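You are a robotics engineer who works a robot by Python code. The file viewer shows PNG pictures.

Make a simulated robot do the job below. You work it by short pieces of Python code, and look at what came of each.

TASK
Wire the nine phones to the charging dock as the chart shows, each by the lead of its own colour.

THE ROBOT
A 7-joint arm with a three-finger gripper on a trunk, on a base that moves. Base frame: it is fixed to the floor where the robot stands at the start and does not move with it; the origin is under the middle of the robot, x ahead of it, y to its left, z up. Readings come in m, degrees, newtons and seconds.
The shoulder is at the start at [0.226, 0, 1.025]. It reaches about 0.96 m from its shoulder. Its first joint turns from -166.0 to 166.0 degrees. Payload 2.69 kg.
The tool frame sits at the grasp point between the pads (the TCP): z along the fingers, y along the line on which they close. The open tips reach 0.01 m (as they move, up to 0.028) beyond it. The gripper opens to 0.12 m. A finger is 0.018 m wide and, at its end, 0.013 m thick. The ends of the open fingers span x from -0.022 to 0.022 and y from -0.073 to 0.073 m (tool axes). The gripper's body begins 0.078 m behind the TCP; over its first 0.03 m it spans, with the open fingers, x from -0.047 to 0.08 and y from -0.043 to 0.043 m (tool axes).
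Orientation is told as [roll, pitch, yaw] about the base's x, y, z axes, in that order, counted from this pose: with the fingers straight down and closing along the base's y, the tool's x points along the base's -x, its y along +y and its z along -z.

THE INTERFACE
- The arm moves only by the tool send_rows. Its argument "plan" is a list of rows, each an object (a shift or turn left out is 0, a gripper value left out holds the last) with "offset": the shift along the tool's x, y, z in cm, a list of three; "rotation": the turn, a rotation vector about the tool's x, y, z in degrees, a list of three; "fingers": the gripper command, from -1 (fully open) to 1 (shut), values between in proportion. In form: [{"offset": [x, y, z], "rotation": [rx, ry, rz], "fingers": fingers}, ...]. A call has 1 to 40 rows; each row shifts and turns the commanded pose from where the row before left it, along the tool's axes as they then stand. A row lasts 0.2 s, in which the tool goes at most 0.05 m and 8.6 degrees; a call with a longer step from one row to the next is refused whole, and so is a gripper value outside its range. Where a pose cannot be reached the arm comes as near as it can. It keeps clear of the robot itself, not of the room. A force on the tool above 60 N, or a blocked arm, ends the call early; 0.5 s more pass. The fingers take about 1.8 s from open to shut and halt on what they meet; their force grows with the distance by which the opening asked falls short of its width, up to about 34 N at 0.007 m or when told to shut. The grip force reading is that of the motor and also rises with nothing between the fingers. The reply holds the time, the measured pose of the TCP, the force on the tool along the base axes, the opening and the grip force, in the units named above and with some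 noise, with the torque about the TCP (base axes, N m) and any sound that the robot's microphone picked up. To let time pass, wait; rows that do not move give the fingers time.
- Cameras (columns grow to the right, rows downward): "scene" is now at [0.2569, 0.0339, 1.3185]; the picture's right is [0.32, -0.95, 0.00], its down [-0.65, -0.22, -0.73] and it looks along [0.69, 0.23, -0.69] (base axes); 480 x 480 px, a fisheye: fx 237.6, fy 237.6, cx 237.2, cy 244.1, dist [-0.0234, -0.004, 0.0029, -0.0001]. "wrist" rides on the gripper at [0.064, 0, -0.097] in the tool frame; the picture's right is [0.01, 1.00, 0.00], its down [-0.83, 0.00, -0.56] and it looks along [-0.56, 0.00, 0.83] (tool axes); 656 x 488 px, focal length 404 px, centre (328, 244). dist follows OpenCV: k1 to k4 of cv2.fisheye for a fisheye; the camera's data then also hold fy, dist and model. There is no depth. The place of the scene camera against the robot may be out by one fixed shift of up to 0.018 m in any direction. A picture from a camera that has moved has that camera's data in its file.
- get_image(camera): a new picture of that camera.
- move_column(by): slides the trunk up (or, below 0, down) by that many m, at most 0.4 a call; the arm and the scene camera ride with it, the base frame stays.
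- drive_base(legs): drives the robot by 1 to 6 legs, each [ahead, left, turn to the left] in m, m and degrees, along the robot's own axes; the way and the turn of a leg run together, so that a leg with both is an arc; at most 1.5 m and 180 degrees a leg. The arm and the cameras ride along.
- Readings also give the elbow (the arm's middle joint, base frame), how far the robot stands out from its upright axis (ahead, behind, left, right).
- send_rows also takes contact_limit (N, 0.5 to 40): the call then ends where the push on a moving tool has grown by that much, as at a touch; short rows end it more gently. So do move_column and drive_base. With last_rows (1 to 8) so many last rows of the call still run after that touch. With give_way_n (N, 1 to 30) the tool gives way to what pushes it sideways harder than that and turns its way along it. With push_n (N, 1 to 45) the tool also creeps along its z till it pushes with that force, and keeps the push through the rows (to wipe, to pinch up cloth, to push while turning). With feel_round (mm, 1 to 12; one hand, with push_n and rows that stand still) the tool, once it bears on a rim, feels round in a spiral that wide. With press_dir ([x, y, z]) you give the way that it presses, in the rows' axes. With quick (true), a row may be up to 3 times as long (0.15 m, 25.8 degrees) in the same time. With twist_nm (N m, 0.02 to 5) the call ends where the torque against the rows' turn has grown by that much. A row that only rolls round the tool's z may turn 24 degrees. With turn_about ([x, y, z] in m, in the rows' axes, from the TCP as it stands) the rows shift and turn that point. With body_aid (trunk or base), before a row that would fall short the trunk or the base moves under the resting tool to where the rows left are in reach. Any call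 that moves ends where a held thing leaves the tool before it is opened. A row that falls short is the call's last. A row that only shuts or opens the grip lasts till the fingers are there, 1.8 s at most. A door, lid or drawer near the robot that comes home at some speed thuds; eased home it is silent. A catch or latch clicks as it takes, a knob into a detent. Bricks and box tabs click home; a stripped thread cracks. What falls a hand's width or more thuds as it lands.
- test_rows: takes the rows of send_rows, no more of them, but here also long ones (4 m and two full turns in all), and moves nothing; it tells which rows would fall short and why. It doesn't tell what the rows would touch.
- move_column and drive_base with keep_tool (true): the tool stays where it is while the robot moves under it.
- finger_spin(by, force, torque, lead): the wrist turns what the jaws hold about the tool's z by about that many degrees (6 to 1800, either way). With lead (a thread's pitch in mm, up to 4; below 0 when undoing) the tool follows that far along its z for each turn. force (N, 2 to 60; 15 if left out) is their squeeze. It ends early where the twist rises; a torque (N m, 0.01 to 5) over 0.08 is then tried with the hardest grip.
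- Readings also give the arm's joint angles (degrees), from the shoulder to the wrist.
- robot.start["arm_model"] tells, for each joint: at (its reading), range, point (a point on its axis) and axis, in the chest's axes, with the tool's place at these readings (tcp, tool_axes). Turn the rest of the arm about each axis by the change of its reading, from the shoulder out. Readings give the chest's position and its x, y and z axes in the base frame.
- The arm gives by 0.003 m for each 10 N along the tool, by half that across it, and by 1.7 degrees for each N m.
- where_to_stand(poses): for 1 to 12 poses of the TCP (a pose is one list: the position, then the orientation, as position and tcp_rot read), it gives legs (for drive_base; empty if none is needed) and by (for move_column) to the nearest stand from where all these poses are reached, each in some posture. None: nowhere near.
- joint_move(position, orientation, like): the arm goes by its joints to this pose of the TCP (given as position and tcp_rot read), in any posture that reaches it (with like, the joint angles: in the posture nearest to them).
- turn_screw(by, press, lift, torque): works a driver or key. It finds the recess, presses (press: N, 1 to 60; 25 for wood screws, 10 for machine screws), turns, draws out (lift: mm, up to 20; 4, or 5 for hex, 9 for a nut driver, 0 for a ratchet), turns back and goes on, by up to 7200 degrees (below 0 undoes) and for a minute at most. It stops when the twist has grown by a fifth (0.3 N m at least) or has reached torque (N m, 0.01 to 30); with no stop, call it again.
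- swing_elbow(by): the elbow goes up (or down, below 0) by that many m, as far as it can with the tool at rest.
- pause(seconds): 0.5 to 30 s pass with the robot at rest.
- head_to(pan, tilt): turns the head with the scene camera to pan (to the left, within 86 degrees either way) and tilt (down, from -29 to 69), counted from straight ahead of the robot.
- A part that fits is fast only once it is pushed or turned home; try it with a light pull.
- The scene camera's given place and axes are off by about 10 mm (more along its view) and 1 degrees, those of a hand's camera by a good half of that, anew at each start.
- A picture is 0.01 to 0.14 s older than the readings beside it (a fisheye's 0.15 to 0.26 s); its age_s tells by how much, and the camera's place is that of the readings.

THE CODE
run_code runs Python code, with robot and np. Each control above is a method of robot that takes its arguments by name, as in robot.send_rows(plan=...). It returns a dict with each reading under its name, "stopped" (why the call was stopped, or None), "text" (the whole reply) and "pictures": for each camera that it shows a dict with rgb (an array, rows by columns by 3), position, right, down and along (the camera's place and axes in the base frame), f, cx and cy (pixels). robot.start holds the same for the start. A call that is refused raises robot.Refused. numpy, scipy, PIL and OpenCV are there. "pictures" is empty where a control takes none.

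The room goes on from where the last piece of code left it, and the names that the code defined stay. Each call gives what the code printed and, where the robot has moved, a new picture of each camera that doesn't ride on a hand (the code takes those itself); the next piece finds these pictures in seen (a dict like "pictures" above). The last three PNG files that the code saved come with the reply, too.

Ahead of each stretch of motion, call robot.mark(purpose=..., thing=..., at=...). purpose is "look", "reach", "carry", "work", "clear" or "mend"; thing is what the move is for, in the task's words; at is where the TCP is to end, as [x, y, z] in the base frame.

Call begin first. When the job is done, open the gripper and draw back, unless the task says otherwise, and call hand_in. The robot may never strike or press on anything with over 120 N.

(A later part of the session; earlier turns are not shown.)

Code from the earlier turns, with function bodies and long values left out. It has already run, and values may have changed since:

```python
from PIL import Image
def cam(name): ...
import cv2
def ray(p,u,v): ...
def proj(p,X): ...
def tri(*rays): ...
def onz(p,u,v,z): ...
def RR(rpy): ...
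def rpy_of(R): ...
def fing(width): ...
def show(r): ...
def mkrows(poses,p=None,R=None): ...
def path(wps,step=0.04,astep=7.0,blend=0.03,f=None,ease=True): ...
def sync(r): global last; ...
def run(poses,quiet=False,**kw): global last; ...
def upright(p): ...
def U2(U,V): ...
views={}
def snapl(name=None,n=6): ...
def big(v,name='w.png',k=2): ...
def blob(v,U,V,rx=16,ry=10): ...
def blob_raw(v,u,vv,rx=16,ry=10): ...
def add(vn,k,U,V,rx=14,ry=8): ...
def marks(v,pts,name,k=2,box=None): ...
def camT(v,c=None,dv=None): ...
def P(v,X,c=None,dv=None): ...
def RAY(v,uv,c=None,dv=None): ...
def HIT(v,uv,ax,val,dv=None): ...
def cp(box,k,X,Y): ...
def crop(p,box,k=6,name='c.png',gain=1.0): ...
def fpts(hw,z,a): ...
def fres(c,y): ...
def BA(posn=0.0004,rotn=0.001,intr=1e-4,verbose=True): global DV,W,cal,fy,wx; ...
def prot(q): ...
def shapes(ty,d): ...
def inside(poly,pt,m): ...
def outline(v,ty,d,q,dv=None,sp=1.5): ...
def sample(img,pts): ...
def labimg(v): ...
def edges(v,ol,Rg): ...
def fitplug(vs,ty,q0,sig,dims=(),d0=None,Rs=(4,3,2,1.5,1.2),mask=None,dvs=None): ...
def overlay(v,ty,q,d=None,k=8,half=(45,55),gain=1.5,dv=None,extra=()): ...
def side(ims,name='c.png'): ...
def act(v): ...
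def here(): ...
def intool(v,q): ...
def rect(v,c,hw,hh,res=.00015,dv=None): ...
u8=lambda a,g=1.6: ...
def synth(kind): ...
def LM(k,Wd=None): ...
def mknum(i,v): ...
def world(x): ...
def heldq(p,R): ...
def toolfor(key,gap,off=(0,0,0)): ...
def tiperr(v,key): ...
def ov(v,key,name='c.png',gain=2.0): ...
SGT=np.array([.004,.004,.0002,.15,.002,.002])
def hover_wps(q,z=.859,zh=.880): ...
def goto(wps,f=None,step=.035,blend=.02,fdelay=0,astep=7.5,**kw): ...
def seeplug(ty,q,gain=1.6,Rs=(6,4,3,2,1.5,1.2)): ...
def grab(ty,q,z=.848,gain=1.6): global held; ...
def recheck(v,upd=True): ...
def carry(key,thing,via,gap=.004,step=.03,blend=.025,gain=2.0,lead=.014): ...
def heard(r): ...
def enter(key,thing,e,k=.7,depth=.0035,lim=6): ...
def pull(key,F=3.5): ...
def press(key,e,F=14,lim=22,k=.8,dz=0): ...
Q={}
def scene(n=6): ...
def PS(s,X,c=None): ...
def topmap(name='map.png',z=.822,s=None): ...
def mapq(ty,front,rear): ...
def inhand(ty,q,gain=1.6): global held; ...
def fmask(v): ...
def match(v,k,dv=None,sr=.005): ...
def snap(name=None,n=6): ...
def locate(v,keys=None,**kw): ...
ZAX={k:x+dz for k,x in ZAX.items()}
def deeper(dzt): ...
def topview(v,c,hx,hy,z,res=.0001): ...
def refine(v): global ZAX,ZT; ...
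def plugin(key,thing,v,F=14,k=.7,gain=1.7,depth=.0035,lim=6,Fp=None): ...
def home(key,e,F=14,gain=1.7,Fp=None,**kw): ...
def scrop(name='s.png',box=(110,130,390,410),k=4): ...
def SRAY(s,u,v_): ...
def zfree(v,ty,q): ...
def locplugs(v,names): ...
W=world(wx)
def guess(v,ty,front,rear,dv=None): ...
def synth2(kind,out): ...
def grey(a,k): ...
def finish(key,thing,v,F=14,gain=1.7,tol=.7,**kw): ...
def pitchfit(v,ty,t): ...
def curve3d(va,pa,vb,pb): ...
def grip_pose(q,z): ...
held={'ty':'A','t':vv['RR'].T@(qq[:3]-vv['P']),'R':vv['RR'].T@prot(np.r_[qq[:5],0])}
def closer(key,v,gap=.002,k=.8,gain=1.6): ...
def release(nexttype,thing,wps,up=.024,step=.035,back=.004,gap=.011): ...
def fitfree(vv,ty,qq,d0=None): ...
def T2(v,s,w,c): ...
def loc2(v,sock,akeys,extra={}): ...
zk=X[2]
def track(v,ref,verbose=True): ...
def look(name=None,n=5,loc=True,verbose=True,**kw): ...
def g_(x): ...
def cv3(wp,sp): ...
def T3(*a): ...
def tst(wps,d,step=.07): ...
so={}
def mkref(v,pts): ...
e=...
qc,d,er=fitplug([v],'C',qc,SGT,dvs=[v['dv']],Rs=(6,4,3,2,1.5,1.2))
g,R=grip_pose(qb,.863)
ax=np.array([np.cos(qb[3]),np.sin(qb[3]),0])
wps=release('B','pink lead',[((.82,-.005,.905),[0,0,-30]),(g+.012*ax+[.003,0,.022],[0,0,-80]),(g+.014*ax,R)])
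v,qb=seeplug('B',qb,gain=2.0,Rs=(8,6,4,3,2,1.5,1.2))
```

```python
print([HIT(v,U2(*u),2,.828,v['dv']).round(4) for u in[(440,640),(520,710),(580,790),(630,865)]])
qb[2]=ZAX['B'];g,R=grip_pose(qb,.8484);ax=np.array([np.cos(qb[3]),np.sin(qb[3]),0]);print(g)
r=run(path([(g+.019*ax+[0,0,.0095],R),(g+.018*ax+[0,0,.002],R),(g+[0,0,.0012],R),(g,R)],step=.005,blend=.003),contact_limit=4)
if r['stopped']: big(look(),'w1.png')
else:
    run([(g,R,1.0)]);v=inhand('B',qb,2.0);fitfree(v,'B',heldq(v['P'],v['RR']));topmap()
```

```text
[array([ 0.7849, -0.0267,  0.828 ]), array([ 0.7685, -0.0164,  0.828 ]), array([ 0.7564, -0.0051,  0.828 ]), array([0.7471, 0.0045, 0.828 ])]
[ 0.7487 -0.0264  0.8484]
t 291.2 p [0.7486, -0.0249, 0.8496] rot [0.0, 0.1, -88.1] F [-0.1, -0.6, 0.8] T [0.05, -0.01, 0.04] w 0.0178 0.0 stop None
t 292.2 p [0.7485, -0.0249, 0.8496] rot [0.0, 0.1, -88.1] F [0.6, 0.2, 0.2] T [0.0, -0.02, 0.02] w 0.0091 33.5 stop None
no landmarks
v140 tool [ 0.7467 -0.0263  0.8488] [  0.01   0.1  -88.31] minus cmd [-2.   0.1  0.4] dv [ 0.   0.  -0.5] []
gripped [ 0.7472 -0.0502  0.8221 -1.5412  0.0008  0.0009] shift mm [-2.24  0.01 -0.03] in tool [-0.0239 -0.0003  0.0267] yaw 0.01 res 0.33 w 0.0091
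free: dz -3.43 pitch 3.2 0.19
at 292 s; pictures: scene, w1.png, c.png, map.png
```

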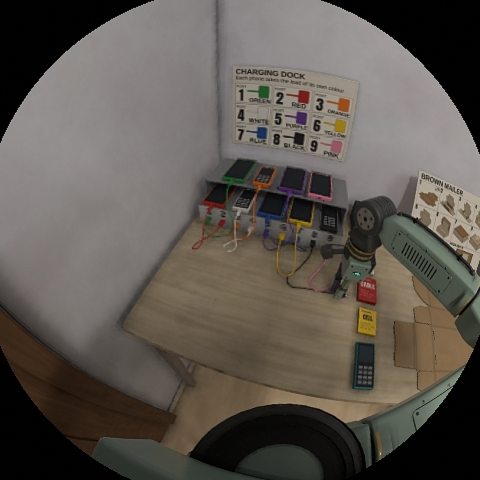

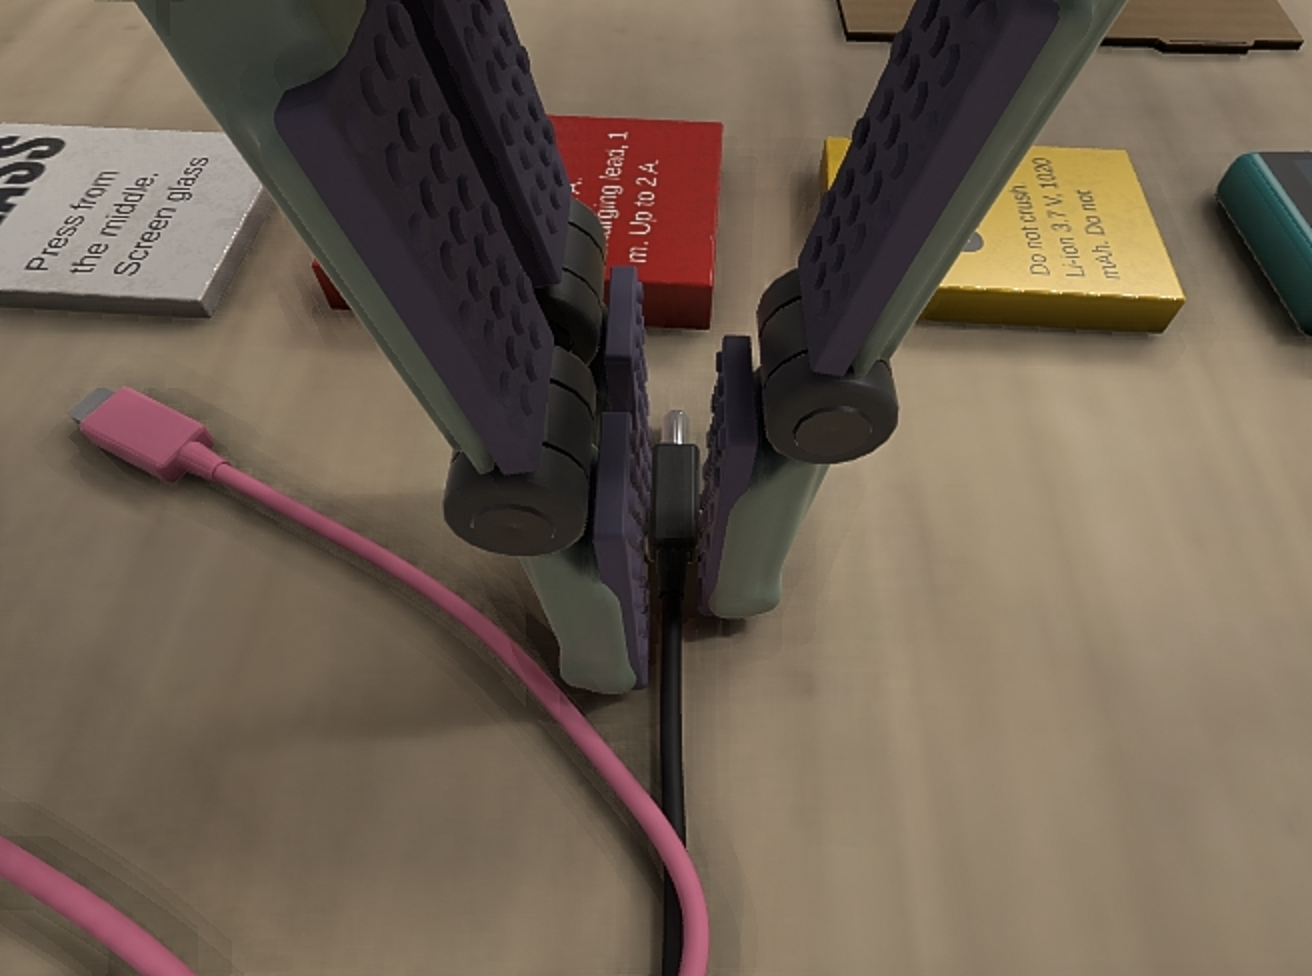

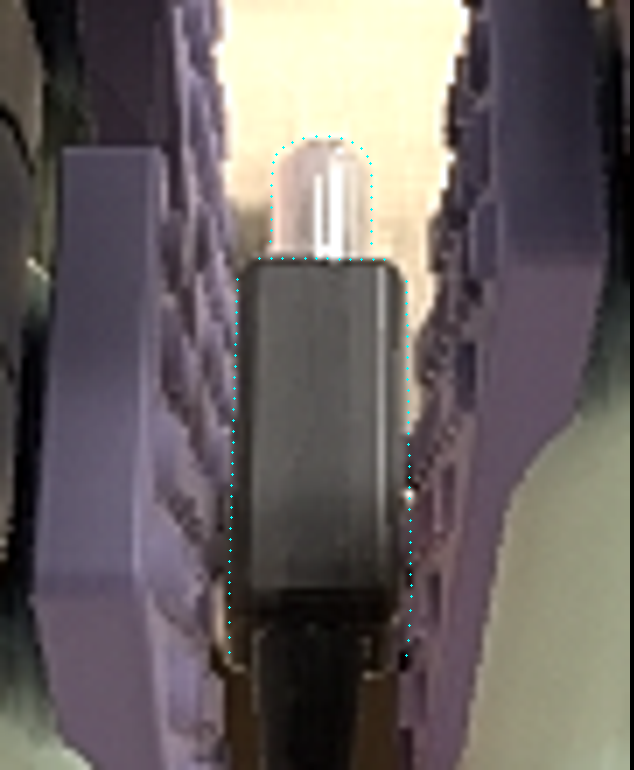

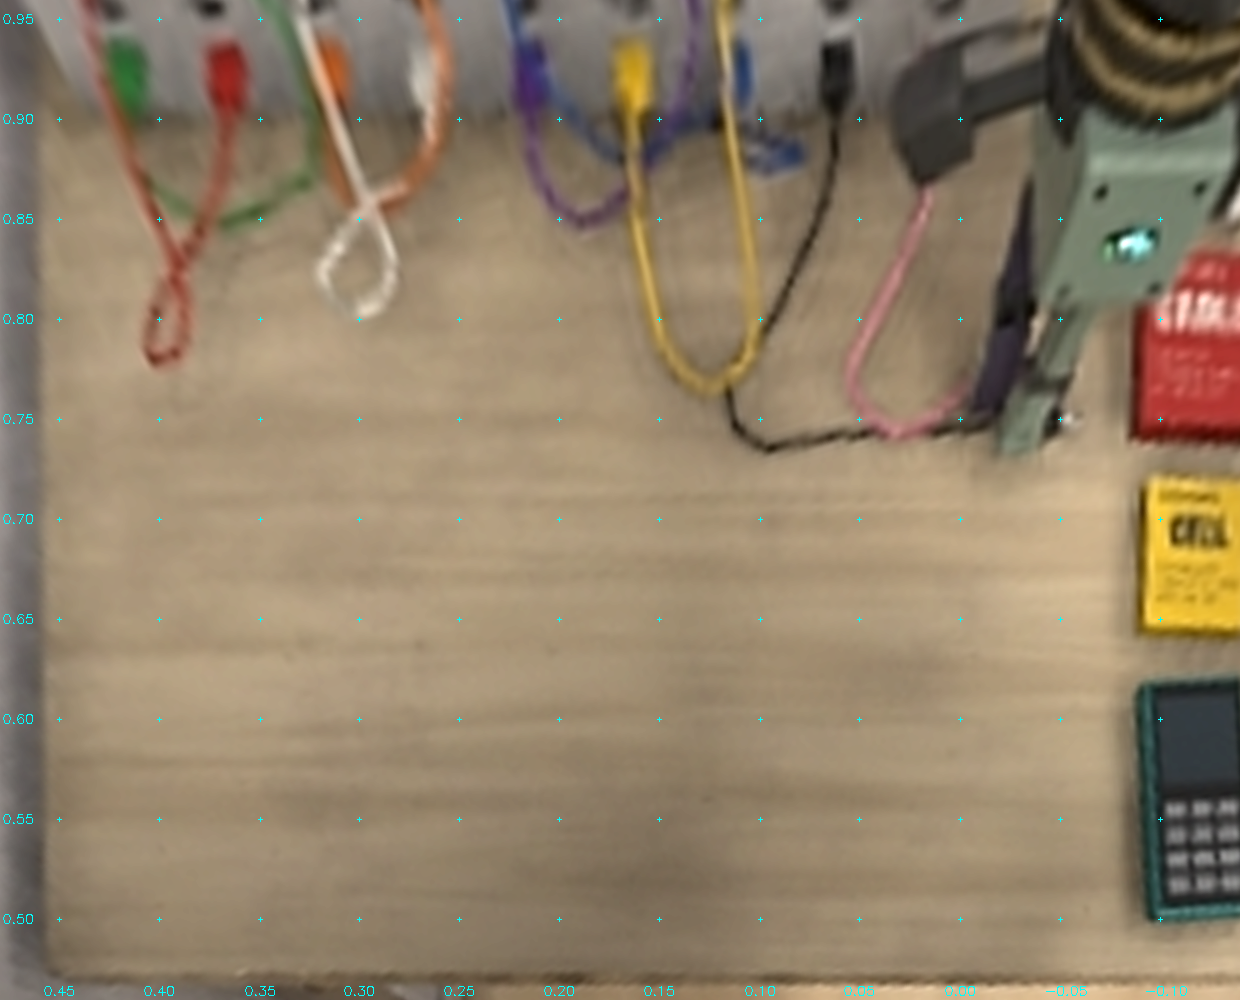

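```python
pk,Rk=toolfor('black',.005);print(pk,rpy_of(Rk))
v=carry('black','barrel plug of the black lead, to the black phone',[((.716,-.020,.855),[0,0,-92]),((.722,-.008,.912),[0,0,-75]),((.79,.012,.937),[0,0,-28])],gap=.005,step=.035,blend=.02,lead=.025)
topmap()
```

```text
[0.8713 0.029  0.9232] [0.0128 0.1013 0.134 ]
t 295.8 p [0.872, 0.0297, 0.9236] rot [-0.1, 0.3, 0.2] F [0.4, 0.1, -0.4] T [0.0, 0.0, 0.01] w 0.0091 34.3 stop None
v141 tool [0.872  0.0298 0.9231] [0.03 0.26 0.32] minus cmd [ 0.6  0.8 -0.1] dv [0.  0.  0.2] ['black']
tip - socket mm [-4.46  0.86 -0.23] plug ypr [0.32 0.16 0.01]
in-hand shift mm [ 0.03 -0.17 -0.01] yaw -1.66 res 0.43
at 296 s; pictures: scene, w1.png, c.png, map.png
```

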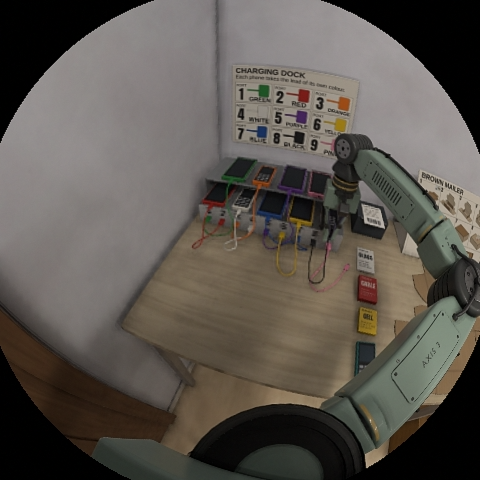

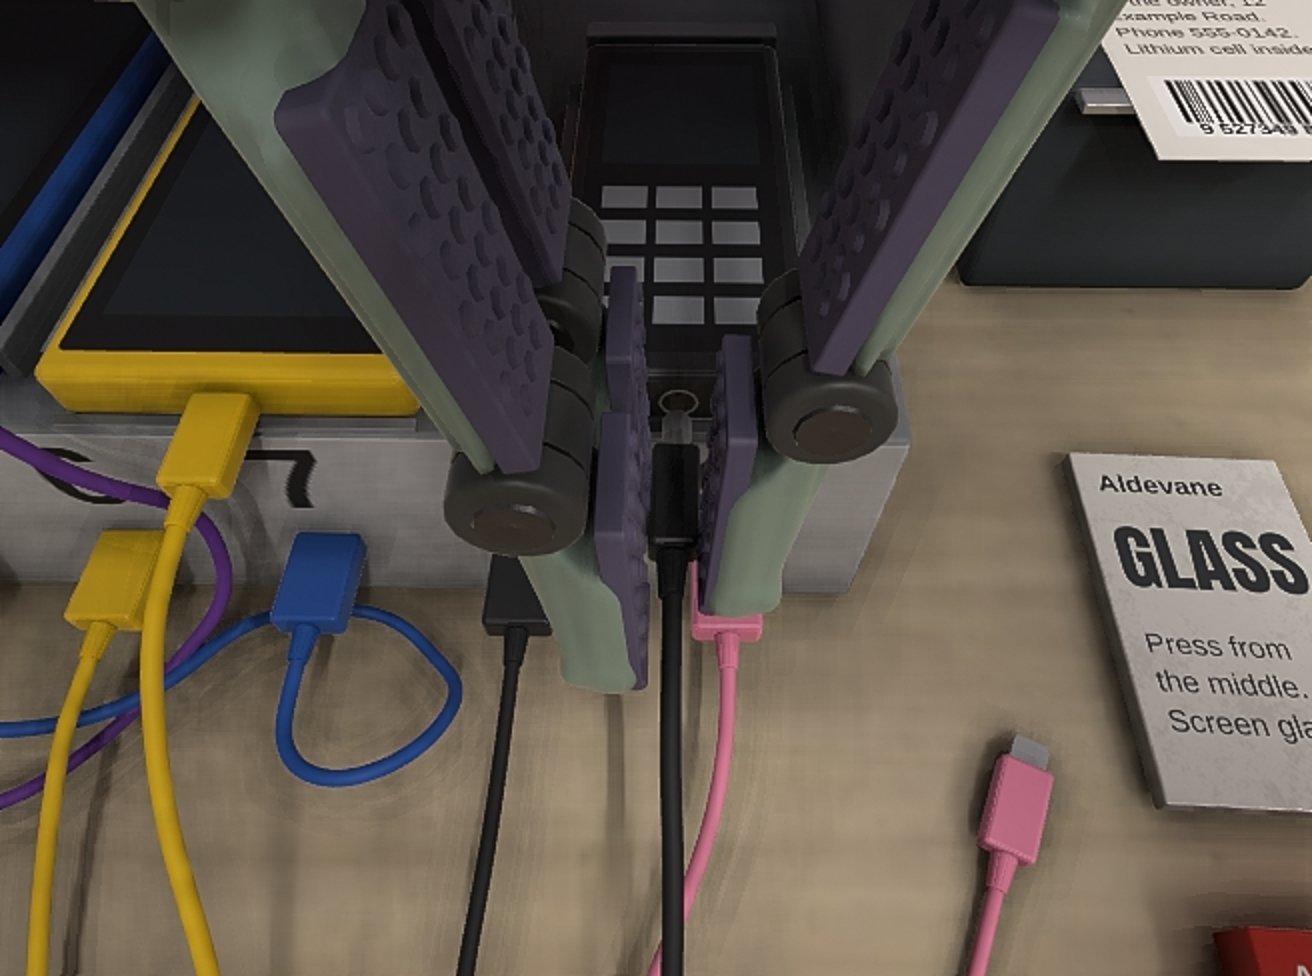

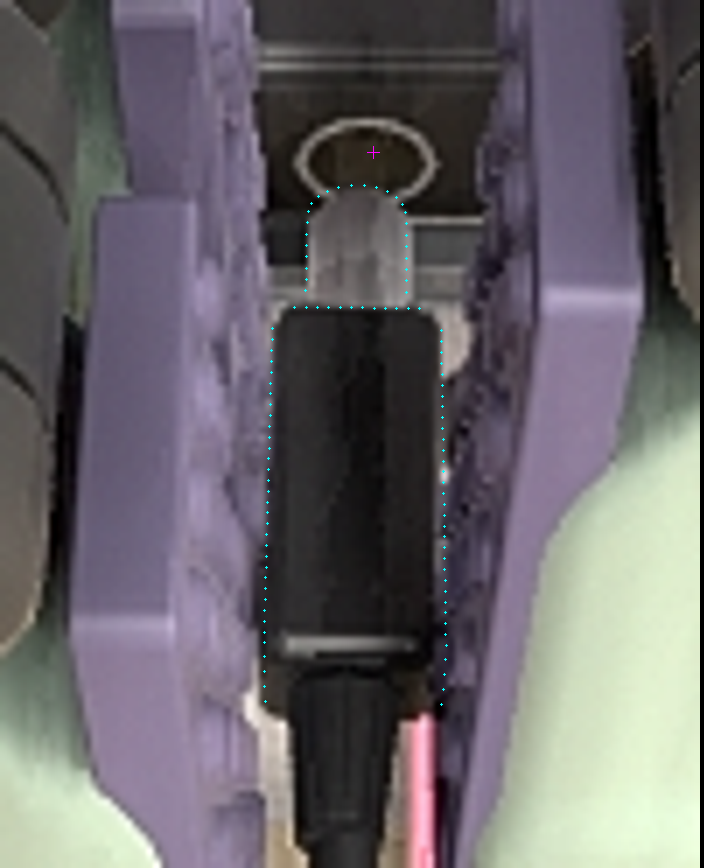

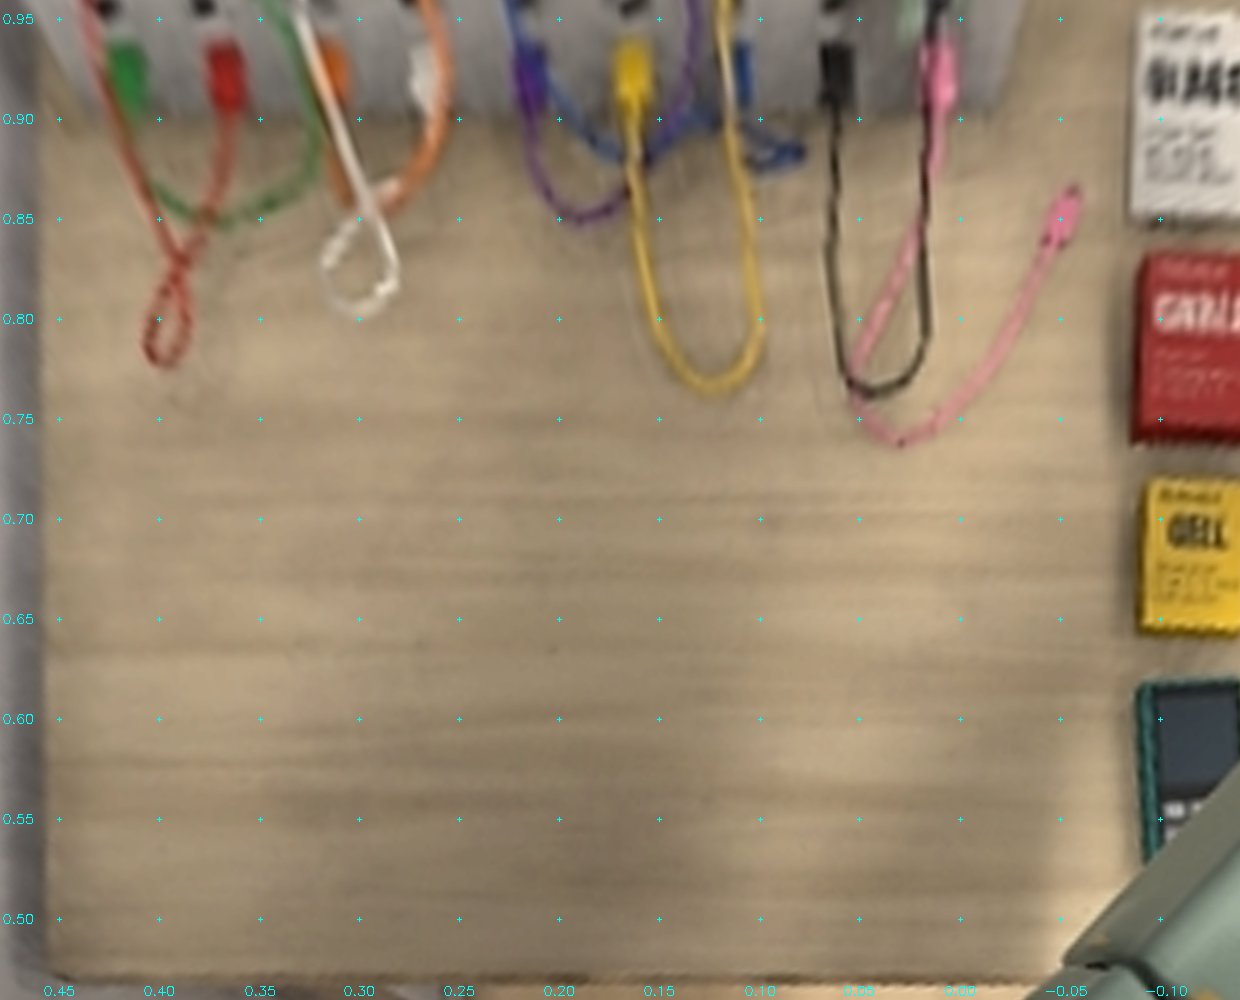

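```python
ug=P(v,W['black'],dv=v['dv'])-np.array([-6.5,10.5])/7;print(ug,v['got'],match(v,'n7',np.zeros(6),.005))
loc2(v,{'black':ug},['6','7']);tiperr(v,'black');ov(v,'black',gain=2)
REF=mkref(v,[(652,214,zk),(706,214,zk),(708,251,zk),(708,290,zk),(757,190,zk),(604,190,zk),(62,349,zk-.001),(200,396,.899),(248,397,.899),(310,452,None,.9054),(300,505,None,.9054),
 (300,535,.8504),(360,536,.8504),(275,622,.8504),(105,532,.8504),(68,616,.8504),(1072,456,.826),(1115,486,.826),(1160,560,.826),(1170,645,.826),(1200,722,.826),(1165,803,.826),(758,636,.8504),(486,628,.8504)])
```

```text
[316.6392 286.7634] {'black': (array([316.6839, 286.257 ]), 0.9349426004850012)} (array([507.7834, 247.8193]), 0.8312633222318687)
  6 [-1.21  0.   -0.  ] 0.2
  7 [-1.02  0.75 -0.02] 0.21
dv [ 0.93 -0.37  0.    0.09 -0.16 -0.18] res [[0.0, -0.0], [0.6, 0.4], [-1.0, 0.1]]
tool [0.8729 0.0294 0.9229]
tip - socket mm [-3.51  0.49 -0.41] plug ypr [0.31 0.15 0.02]
at 296 s; pictures: c.png
```

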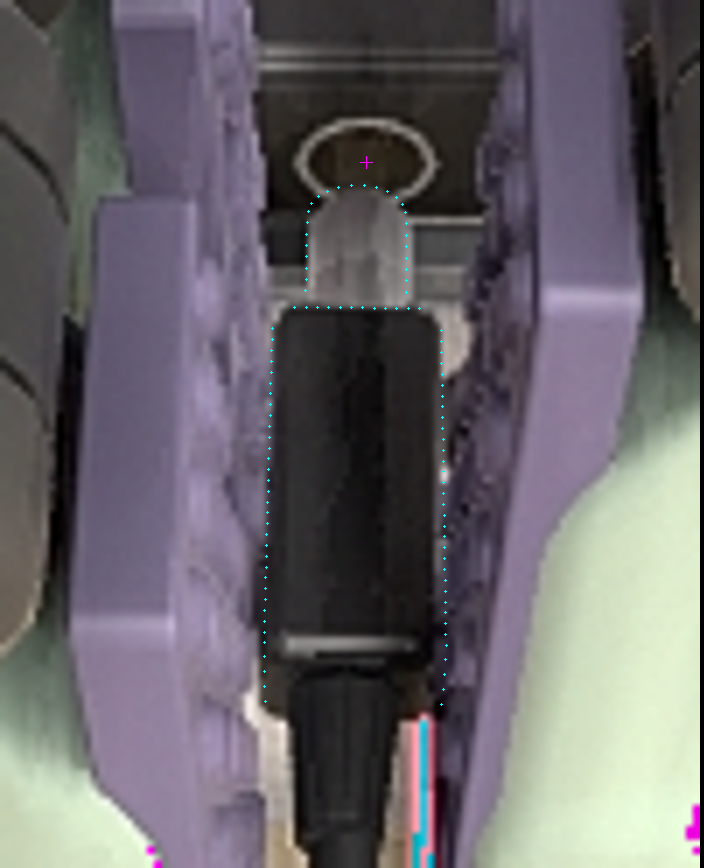

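```python
held['t'][1]-=.0001
v,e=plugin('black','barrel plug of the black lead, into the black phone',v,F=13,k=.8,depth=.0045,gain=2.0,Fp=3.8);big(v,'w1.png')
```

```text
tip - socket mm [-3.51  0.39 -0.41] plug ypr [0.31 0.15 0.02]
t 296.9 p [0.8787, 0.0295, 0.9226] rot [0.1, 0.6, 0.1] F [-5.0, -0.2, -0.8] T [-0.01, 0.14, 0.0] w 0.0091 33.9 stop None
[]
track dv [ 0.51  0.21 -0.16 -1.04 -0.5   1.85] n 24 res [0.4 0.5 0.9 0.9 0.5 0.2 0.5 0.1 0.2 0.5 0.3 0.2 0.4 0.8 0.5 0.2 0.3 0.3 0.2 0.2 0.3 0.1 0.3 0.3]
v142 tool [0.8792 0.0292 0.9228] [-0.02  0.55  0.2 ] minus cmd [-1.7  0.1 -0.4] dv [ 0.5  0.2 -0.2] ['track', 't2']
tip - socket mm [ 2.63  0.08 -0.67] plug ypr [ 0.21  0.45 -0.03]
t 298.1 p [0.8861, 0.0303, 0.9244] rot [0.0, 1.0, 0.2] F [-10.5, 0.3, -1.1] T [-0.01, 0.27, 0.01] w 0.0091 34.0 stop None
['heard: snap'] None
track dv [ 0.43  0.84 -1.87 -0.64  1.1   0.18] n 24 res [0.2 0.2 0.2 0.3 0.4 0.6 0.7 0.4 0.2 0.6 0.3 0.4 0.1 3.6 0.1 0.1 0.2 0.3 0.1 0.2 0.5 0.2 0.2 0.6]
v143 tool [0.8863 0.0293 0.9228] [-0.11  0.95  0.2 ] minus cmd [-2.2  0.1 -0. ] dv [ 0.4  0.8 -1.9] ['track', 't2']
tip - socket mm [ 9.59  0.11 -0.94] plug ypr [ 0.21  0.85 -0.12]
t 299.0 p [0.8847, 0.0291, 0.9238] rot [0.1, 0.2, 0.1] F [2.8, 0.5, -1.9] T [0.01, -0.03, 0.03] w 0.0091 33.8 stop None
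[] [2.02, 1.14, -1.61]
track dv [ 0.66  0.67 -0.71 -3.42  1.55 -0.74] n 24 res [0.5 0.6 0.5 0.5 0.6 2.2 0.5 0.5 0.6 0.4 0.5 0.2 0.1 2.8 0.1 0.2 0.2 0.2 0.4 0.2 0.2 0.3 0.6 0.7]
v144 tool [0.8852 0.0291 0.923 ] [-0.14  0.2   0.17] minus cmd [ 4.6 -0.2  0.2] dv [ 0.7  0.7 -0.7] ['track', 't2']
tip - socket mm [ 8.84 -0.08 -0.33] plug ypr [ 0.18  0.1  -0.15]
HOME
at 299 s; pictures: scene, c.png, w1.png
```

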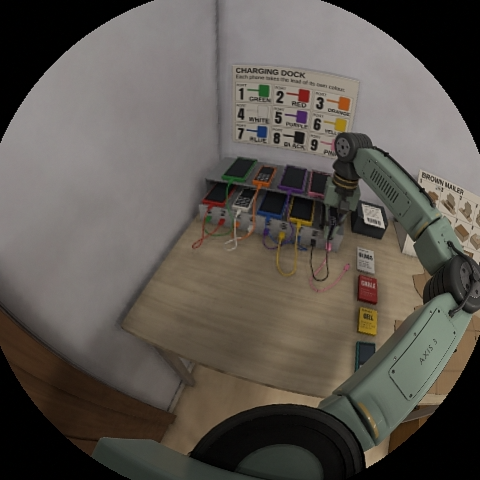

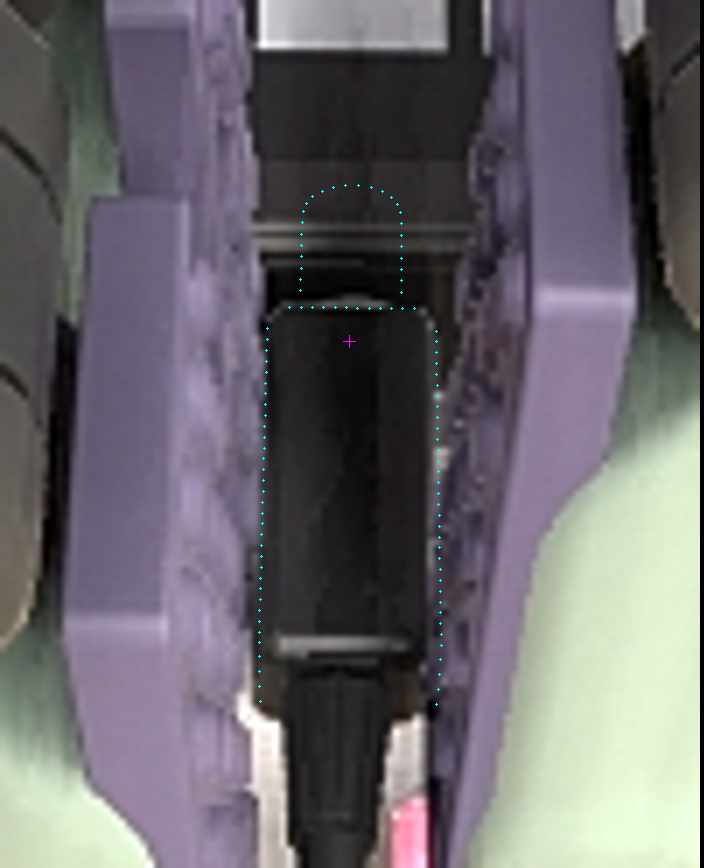

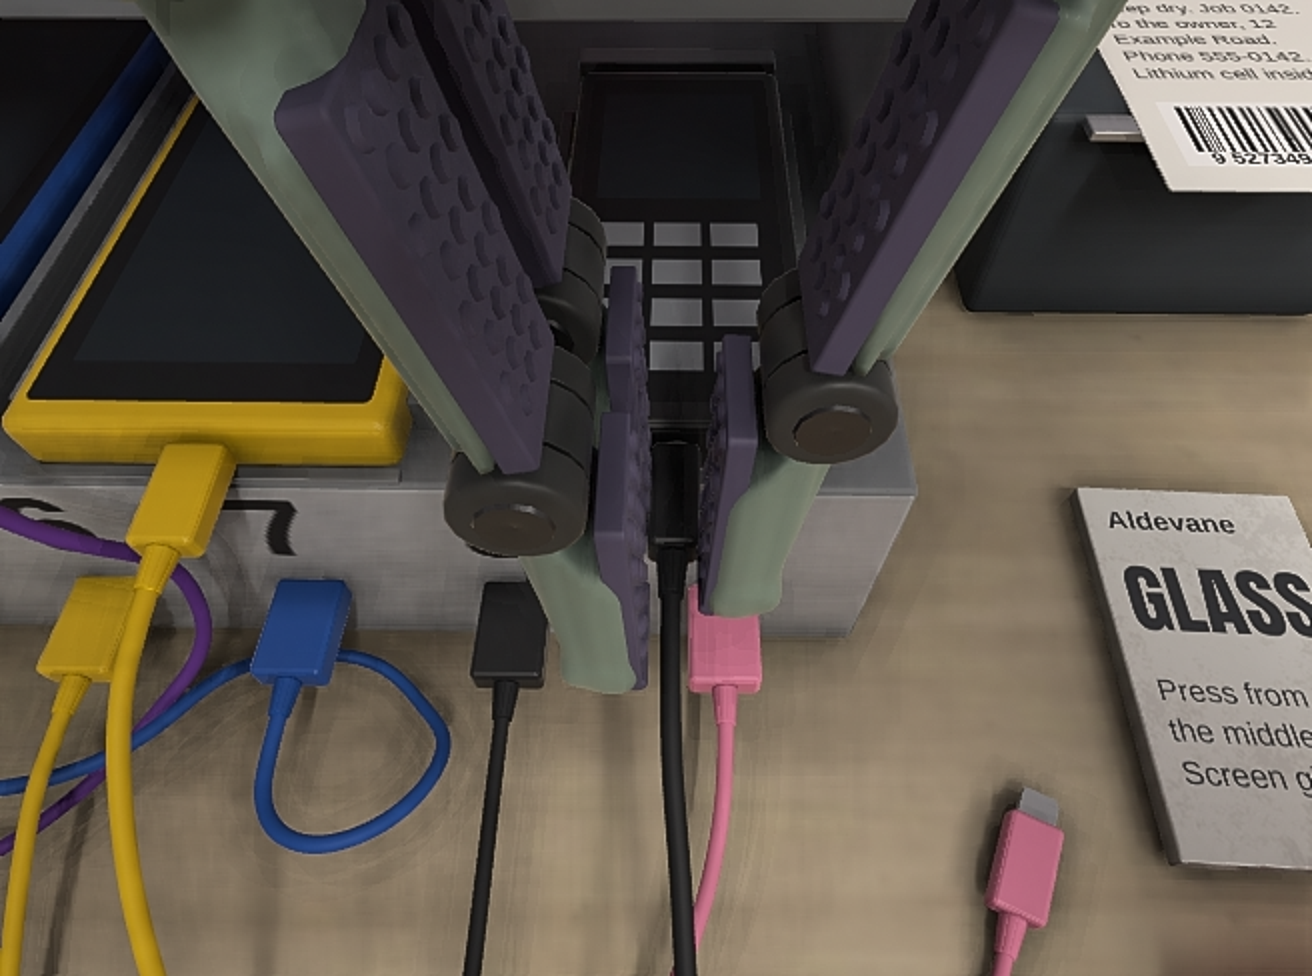

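```python
qc=guess(v,'C',(1040,818),(1016,912));qc,d,er=fitplug([v],'C',qc,SGT,dvs=[v['dv']],Rs=(6,4,3,2,1.5,1.2));print(qc,np.degrees(qc[3]),er)
REF=None;qc[2]=ZAX['C'];qc[4:]=0
g,R=grip_pose(qc,.862);print(g)
wps=release('C','black lead',[((.858,-.022,.945),[0,0,-12]),(g+[0,0,.035],R),(g,R)],up=.02,gap=.010)
robot.mark(purpose='reach',thing='small plug of the pink lead',at=[float(x) for x in grip_pose(qc,.8481)[0]])
r=goto(wps,f=fing(.022),fdelay=3,blend=.02,step=.035)
v,qc=seeplug('C',qc,gain=1.3);fitfree(v,'C',qc)
```

```text
[ 0.8608 -0.0554  0.8215 -0.4362 -0.0005 -0.0003] -24.991332887690568 0.13013883925249844
[ 0.8392 -0.0454  0.862 ]
t 301.8 p [0.8382, -0.0468, 0.8611] rot [0.1, -0.2, -25.2] F [-1.0, -0.3, 0.8] T [0.03, 0.0, 0.0] w 0.0221 0.0 stop None
no landmarks
v145 tool [ 0.8365 -0.0464  0.8617] [  0.18  -0.25 -25.13] minus cmd [-2.7 -1.1 -0.3] dv [0.  0.  0.5] []
plug [ 0.8599 -0.055   0.8219 -0.4335  0.0005  0.0001] yaw -24.8 res 0.24 moved [-0.9  0.4  0.3]
free: dz 2.84 pitch 2.7 0.11
at 302 s; pictures: scene, w1.png, c.png
```

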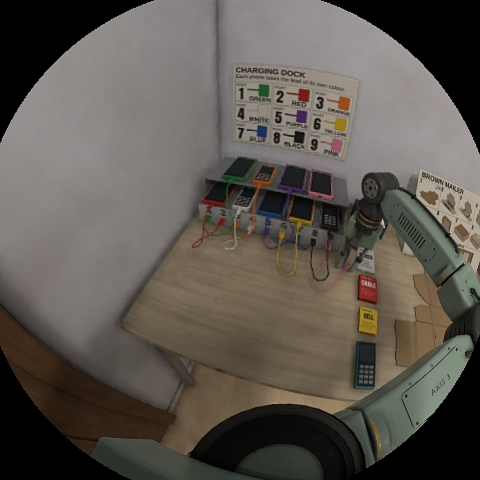

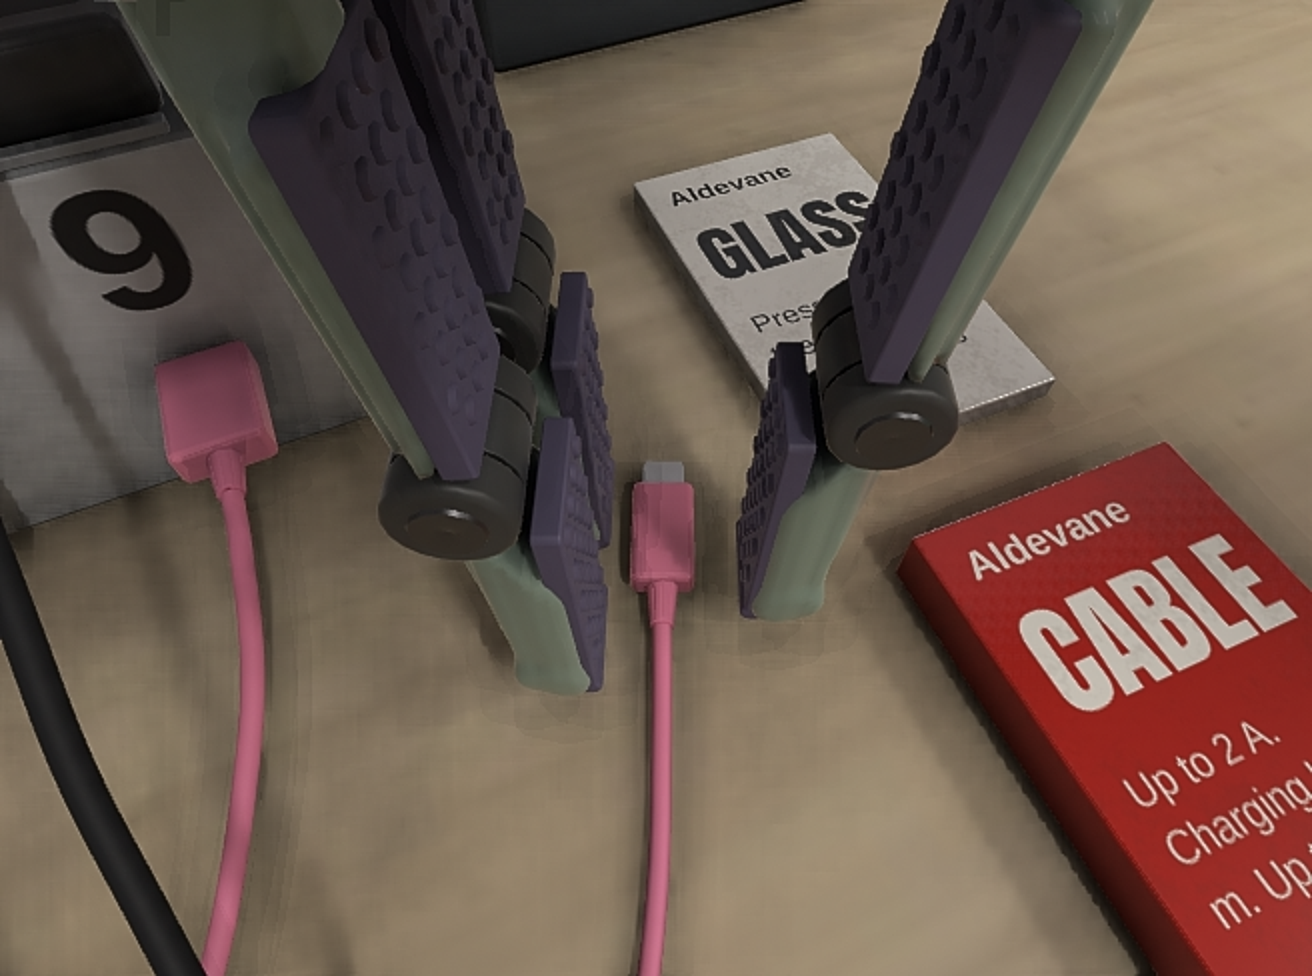

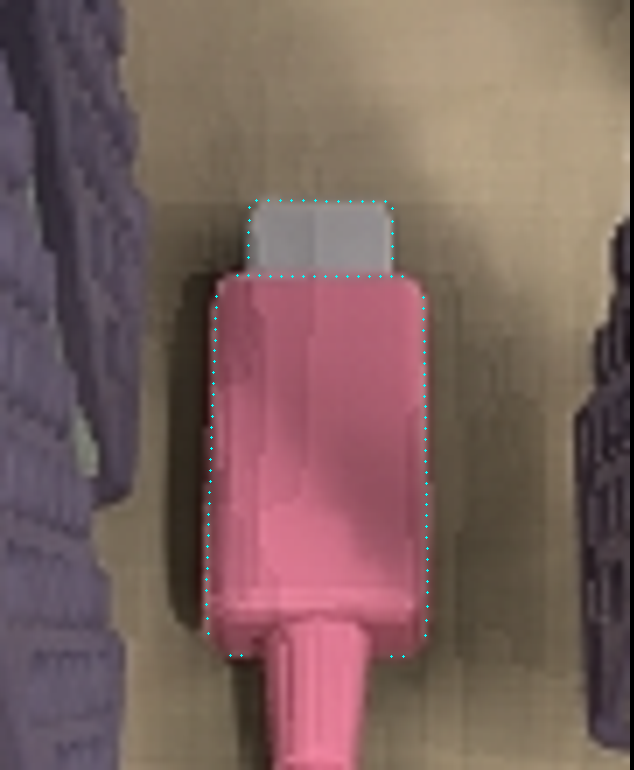

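```python
qc[2]=ZAX['C']
v=grab('C',qc,z=.8481,gain=1.3)
fitfree(v,'C',heldq(v['P'],v['RR']))
A_=[cv2.resize(u8(upright(x)[200:315,315:360].astype(float),1.7),None,fx=8,fy=8,interpolation=cv2.INTER_CUBIC) for x in(views['v114'],v,views['v70'],views['v47'])]
Image.fromarray(np.hstack(A_)).save('cmp.png')
```

```text
t 303.1 p [0.8386, -0.0437, 0.8491] rot [0.2, 0.4, -24.7] F [-0.5, 0.5, 0.4] T [0.03, 0.03, 0.02] w 0.0221 0.1 stop None
t 304.1 p [0.8386, -0.0437, 0.8491] rot [0.2, 0.4, -24.7] F [-0.4, 0.5, 0.6] T [-0.03, 0.02, -0.01] w 0.0121 33.9 stop None
no landmarks
v146 tool [ 0.8388 -0.0445  0.8483] [  0.07   0.36 -24.59] minus cmd [0.5 0.5 0.2] dv [ 0.   0.  -0.2] []
gripped [ 0.8603 -0.0545  0.8219 -0.4364  0.0002  0.0002] shift mm [0.4  0.52 0.33] in tool [-0.0239 -0.0001  0.0262] yaw -0.41 res 0.18 w 0.0121
free: dz 1.09 pitch 0.3 0.16
at 304 s; pictures: scene, w1.png, c.png, cmp.png
```

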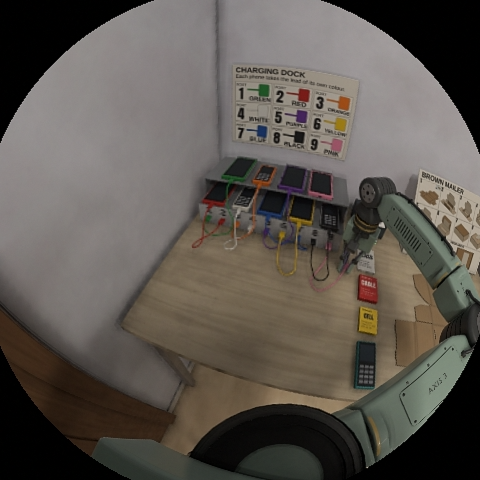

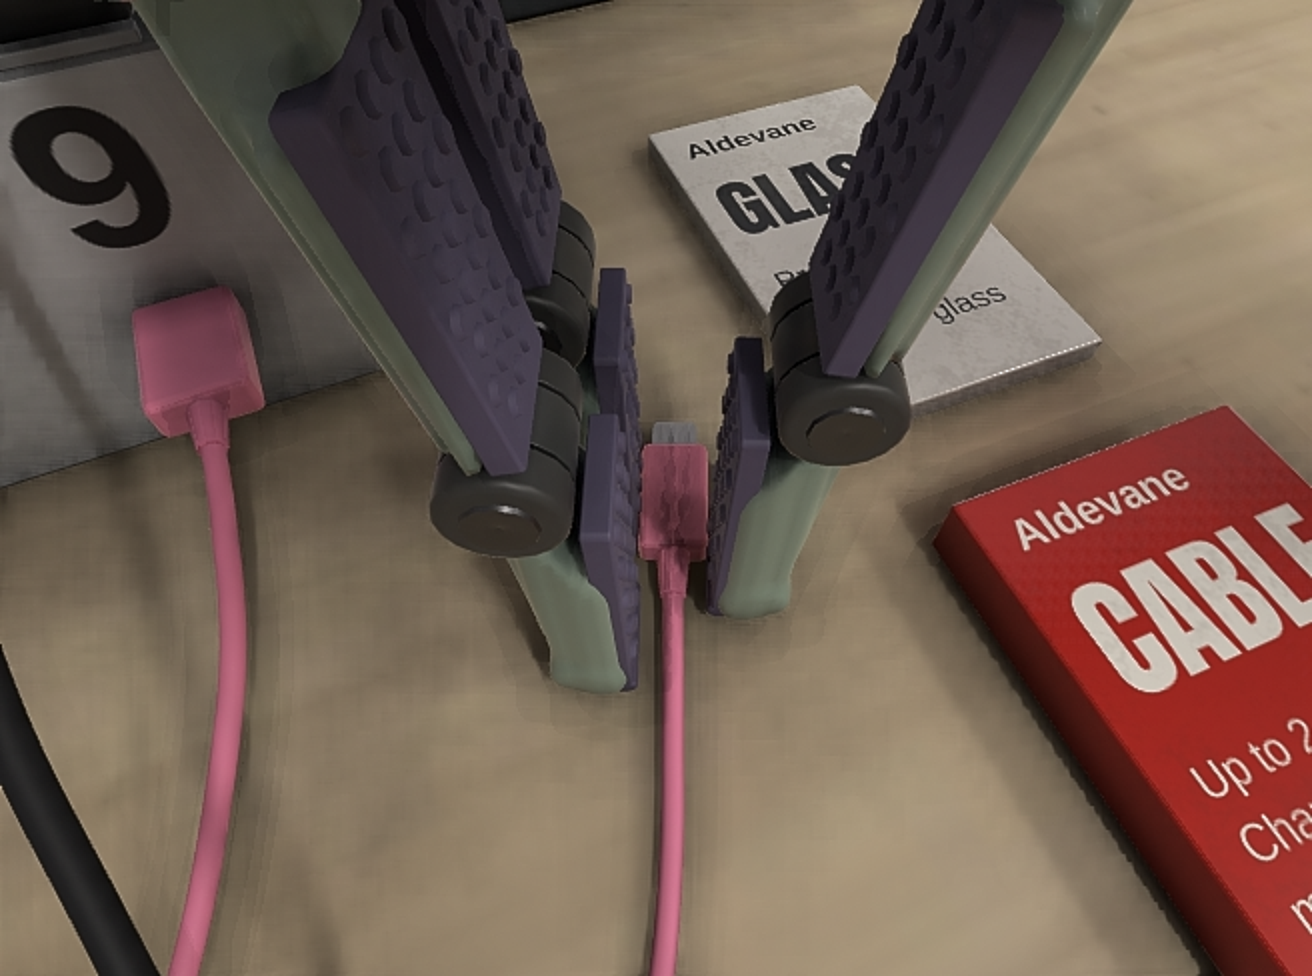

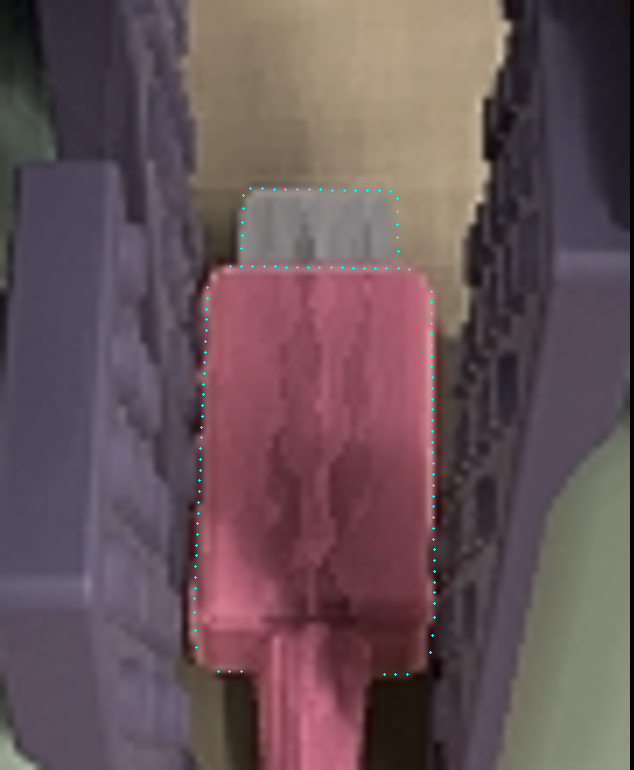

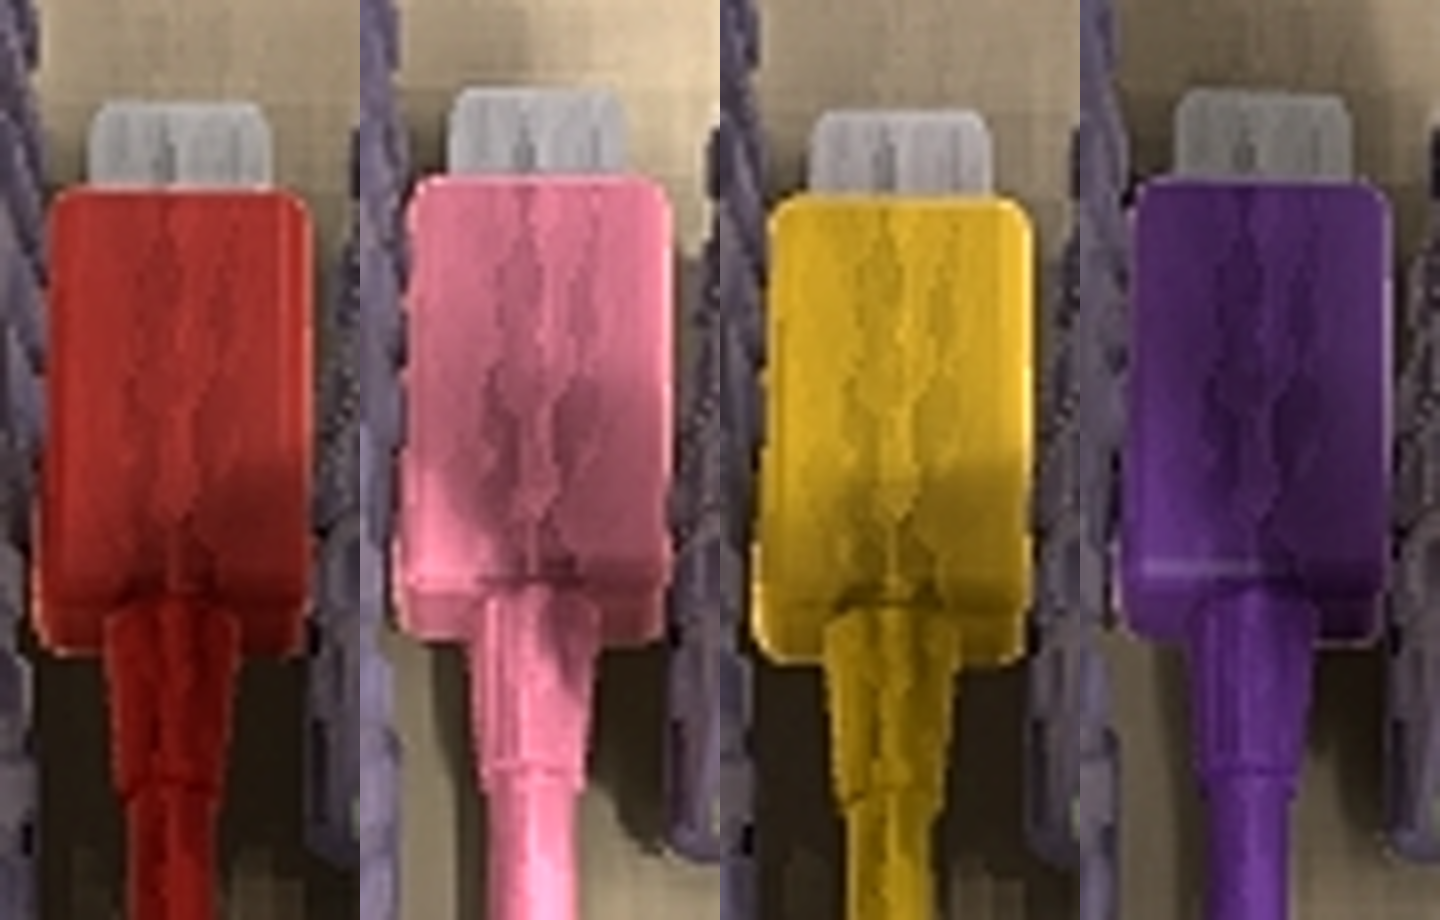

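```python
pp,Rp=toolfor('pink',.005);print(pp,rpy_of(Rp))
v=carry('pink','small plug of the pink lead, to the pink phone',[((.84,-.044,.905),[0,0,-21]),((.862,-.030,.985),[0,0,-10]),((.885,.045,.997),Rp)],gap=.005,step=.035,blend=.03,lead=.02,gain=1.3)
s=scrop(box=(170,130,400,360),k=5)
```

```text
[0.9318 0.0738 0.9875] [0.0662 0.3629 0.5549]
t 306.5 p [0.9329, 0.0746, 0.9899] rot [0.1, 0.5, 0.5] F [-0.6, 0.3, -0.1] T [-0.04, 0.02, 0.0] w 0.0121 34.2 stop None
no landmarks
v147 tool [0.9334 0.076  0.9884] [0.1  0.4  0.39] minus cmd [1.6 2.2 0.9] dv [ 0.   0.  -1.3] []
tip - socket mm [-3.4   2.14  0.87] plug ypr [-0.02  0.04  0.04]
in-hand shift mm [ 0.08 -0.13 -0.  ] yaw -0.37 res 0.11
at 307 s; pictures: scene, w1.png, c.png, s.png
```

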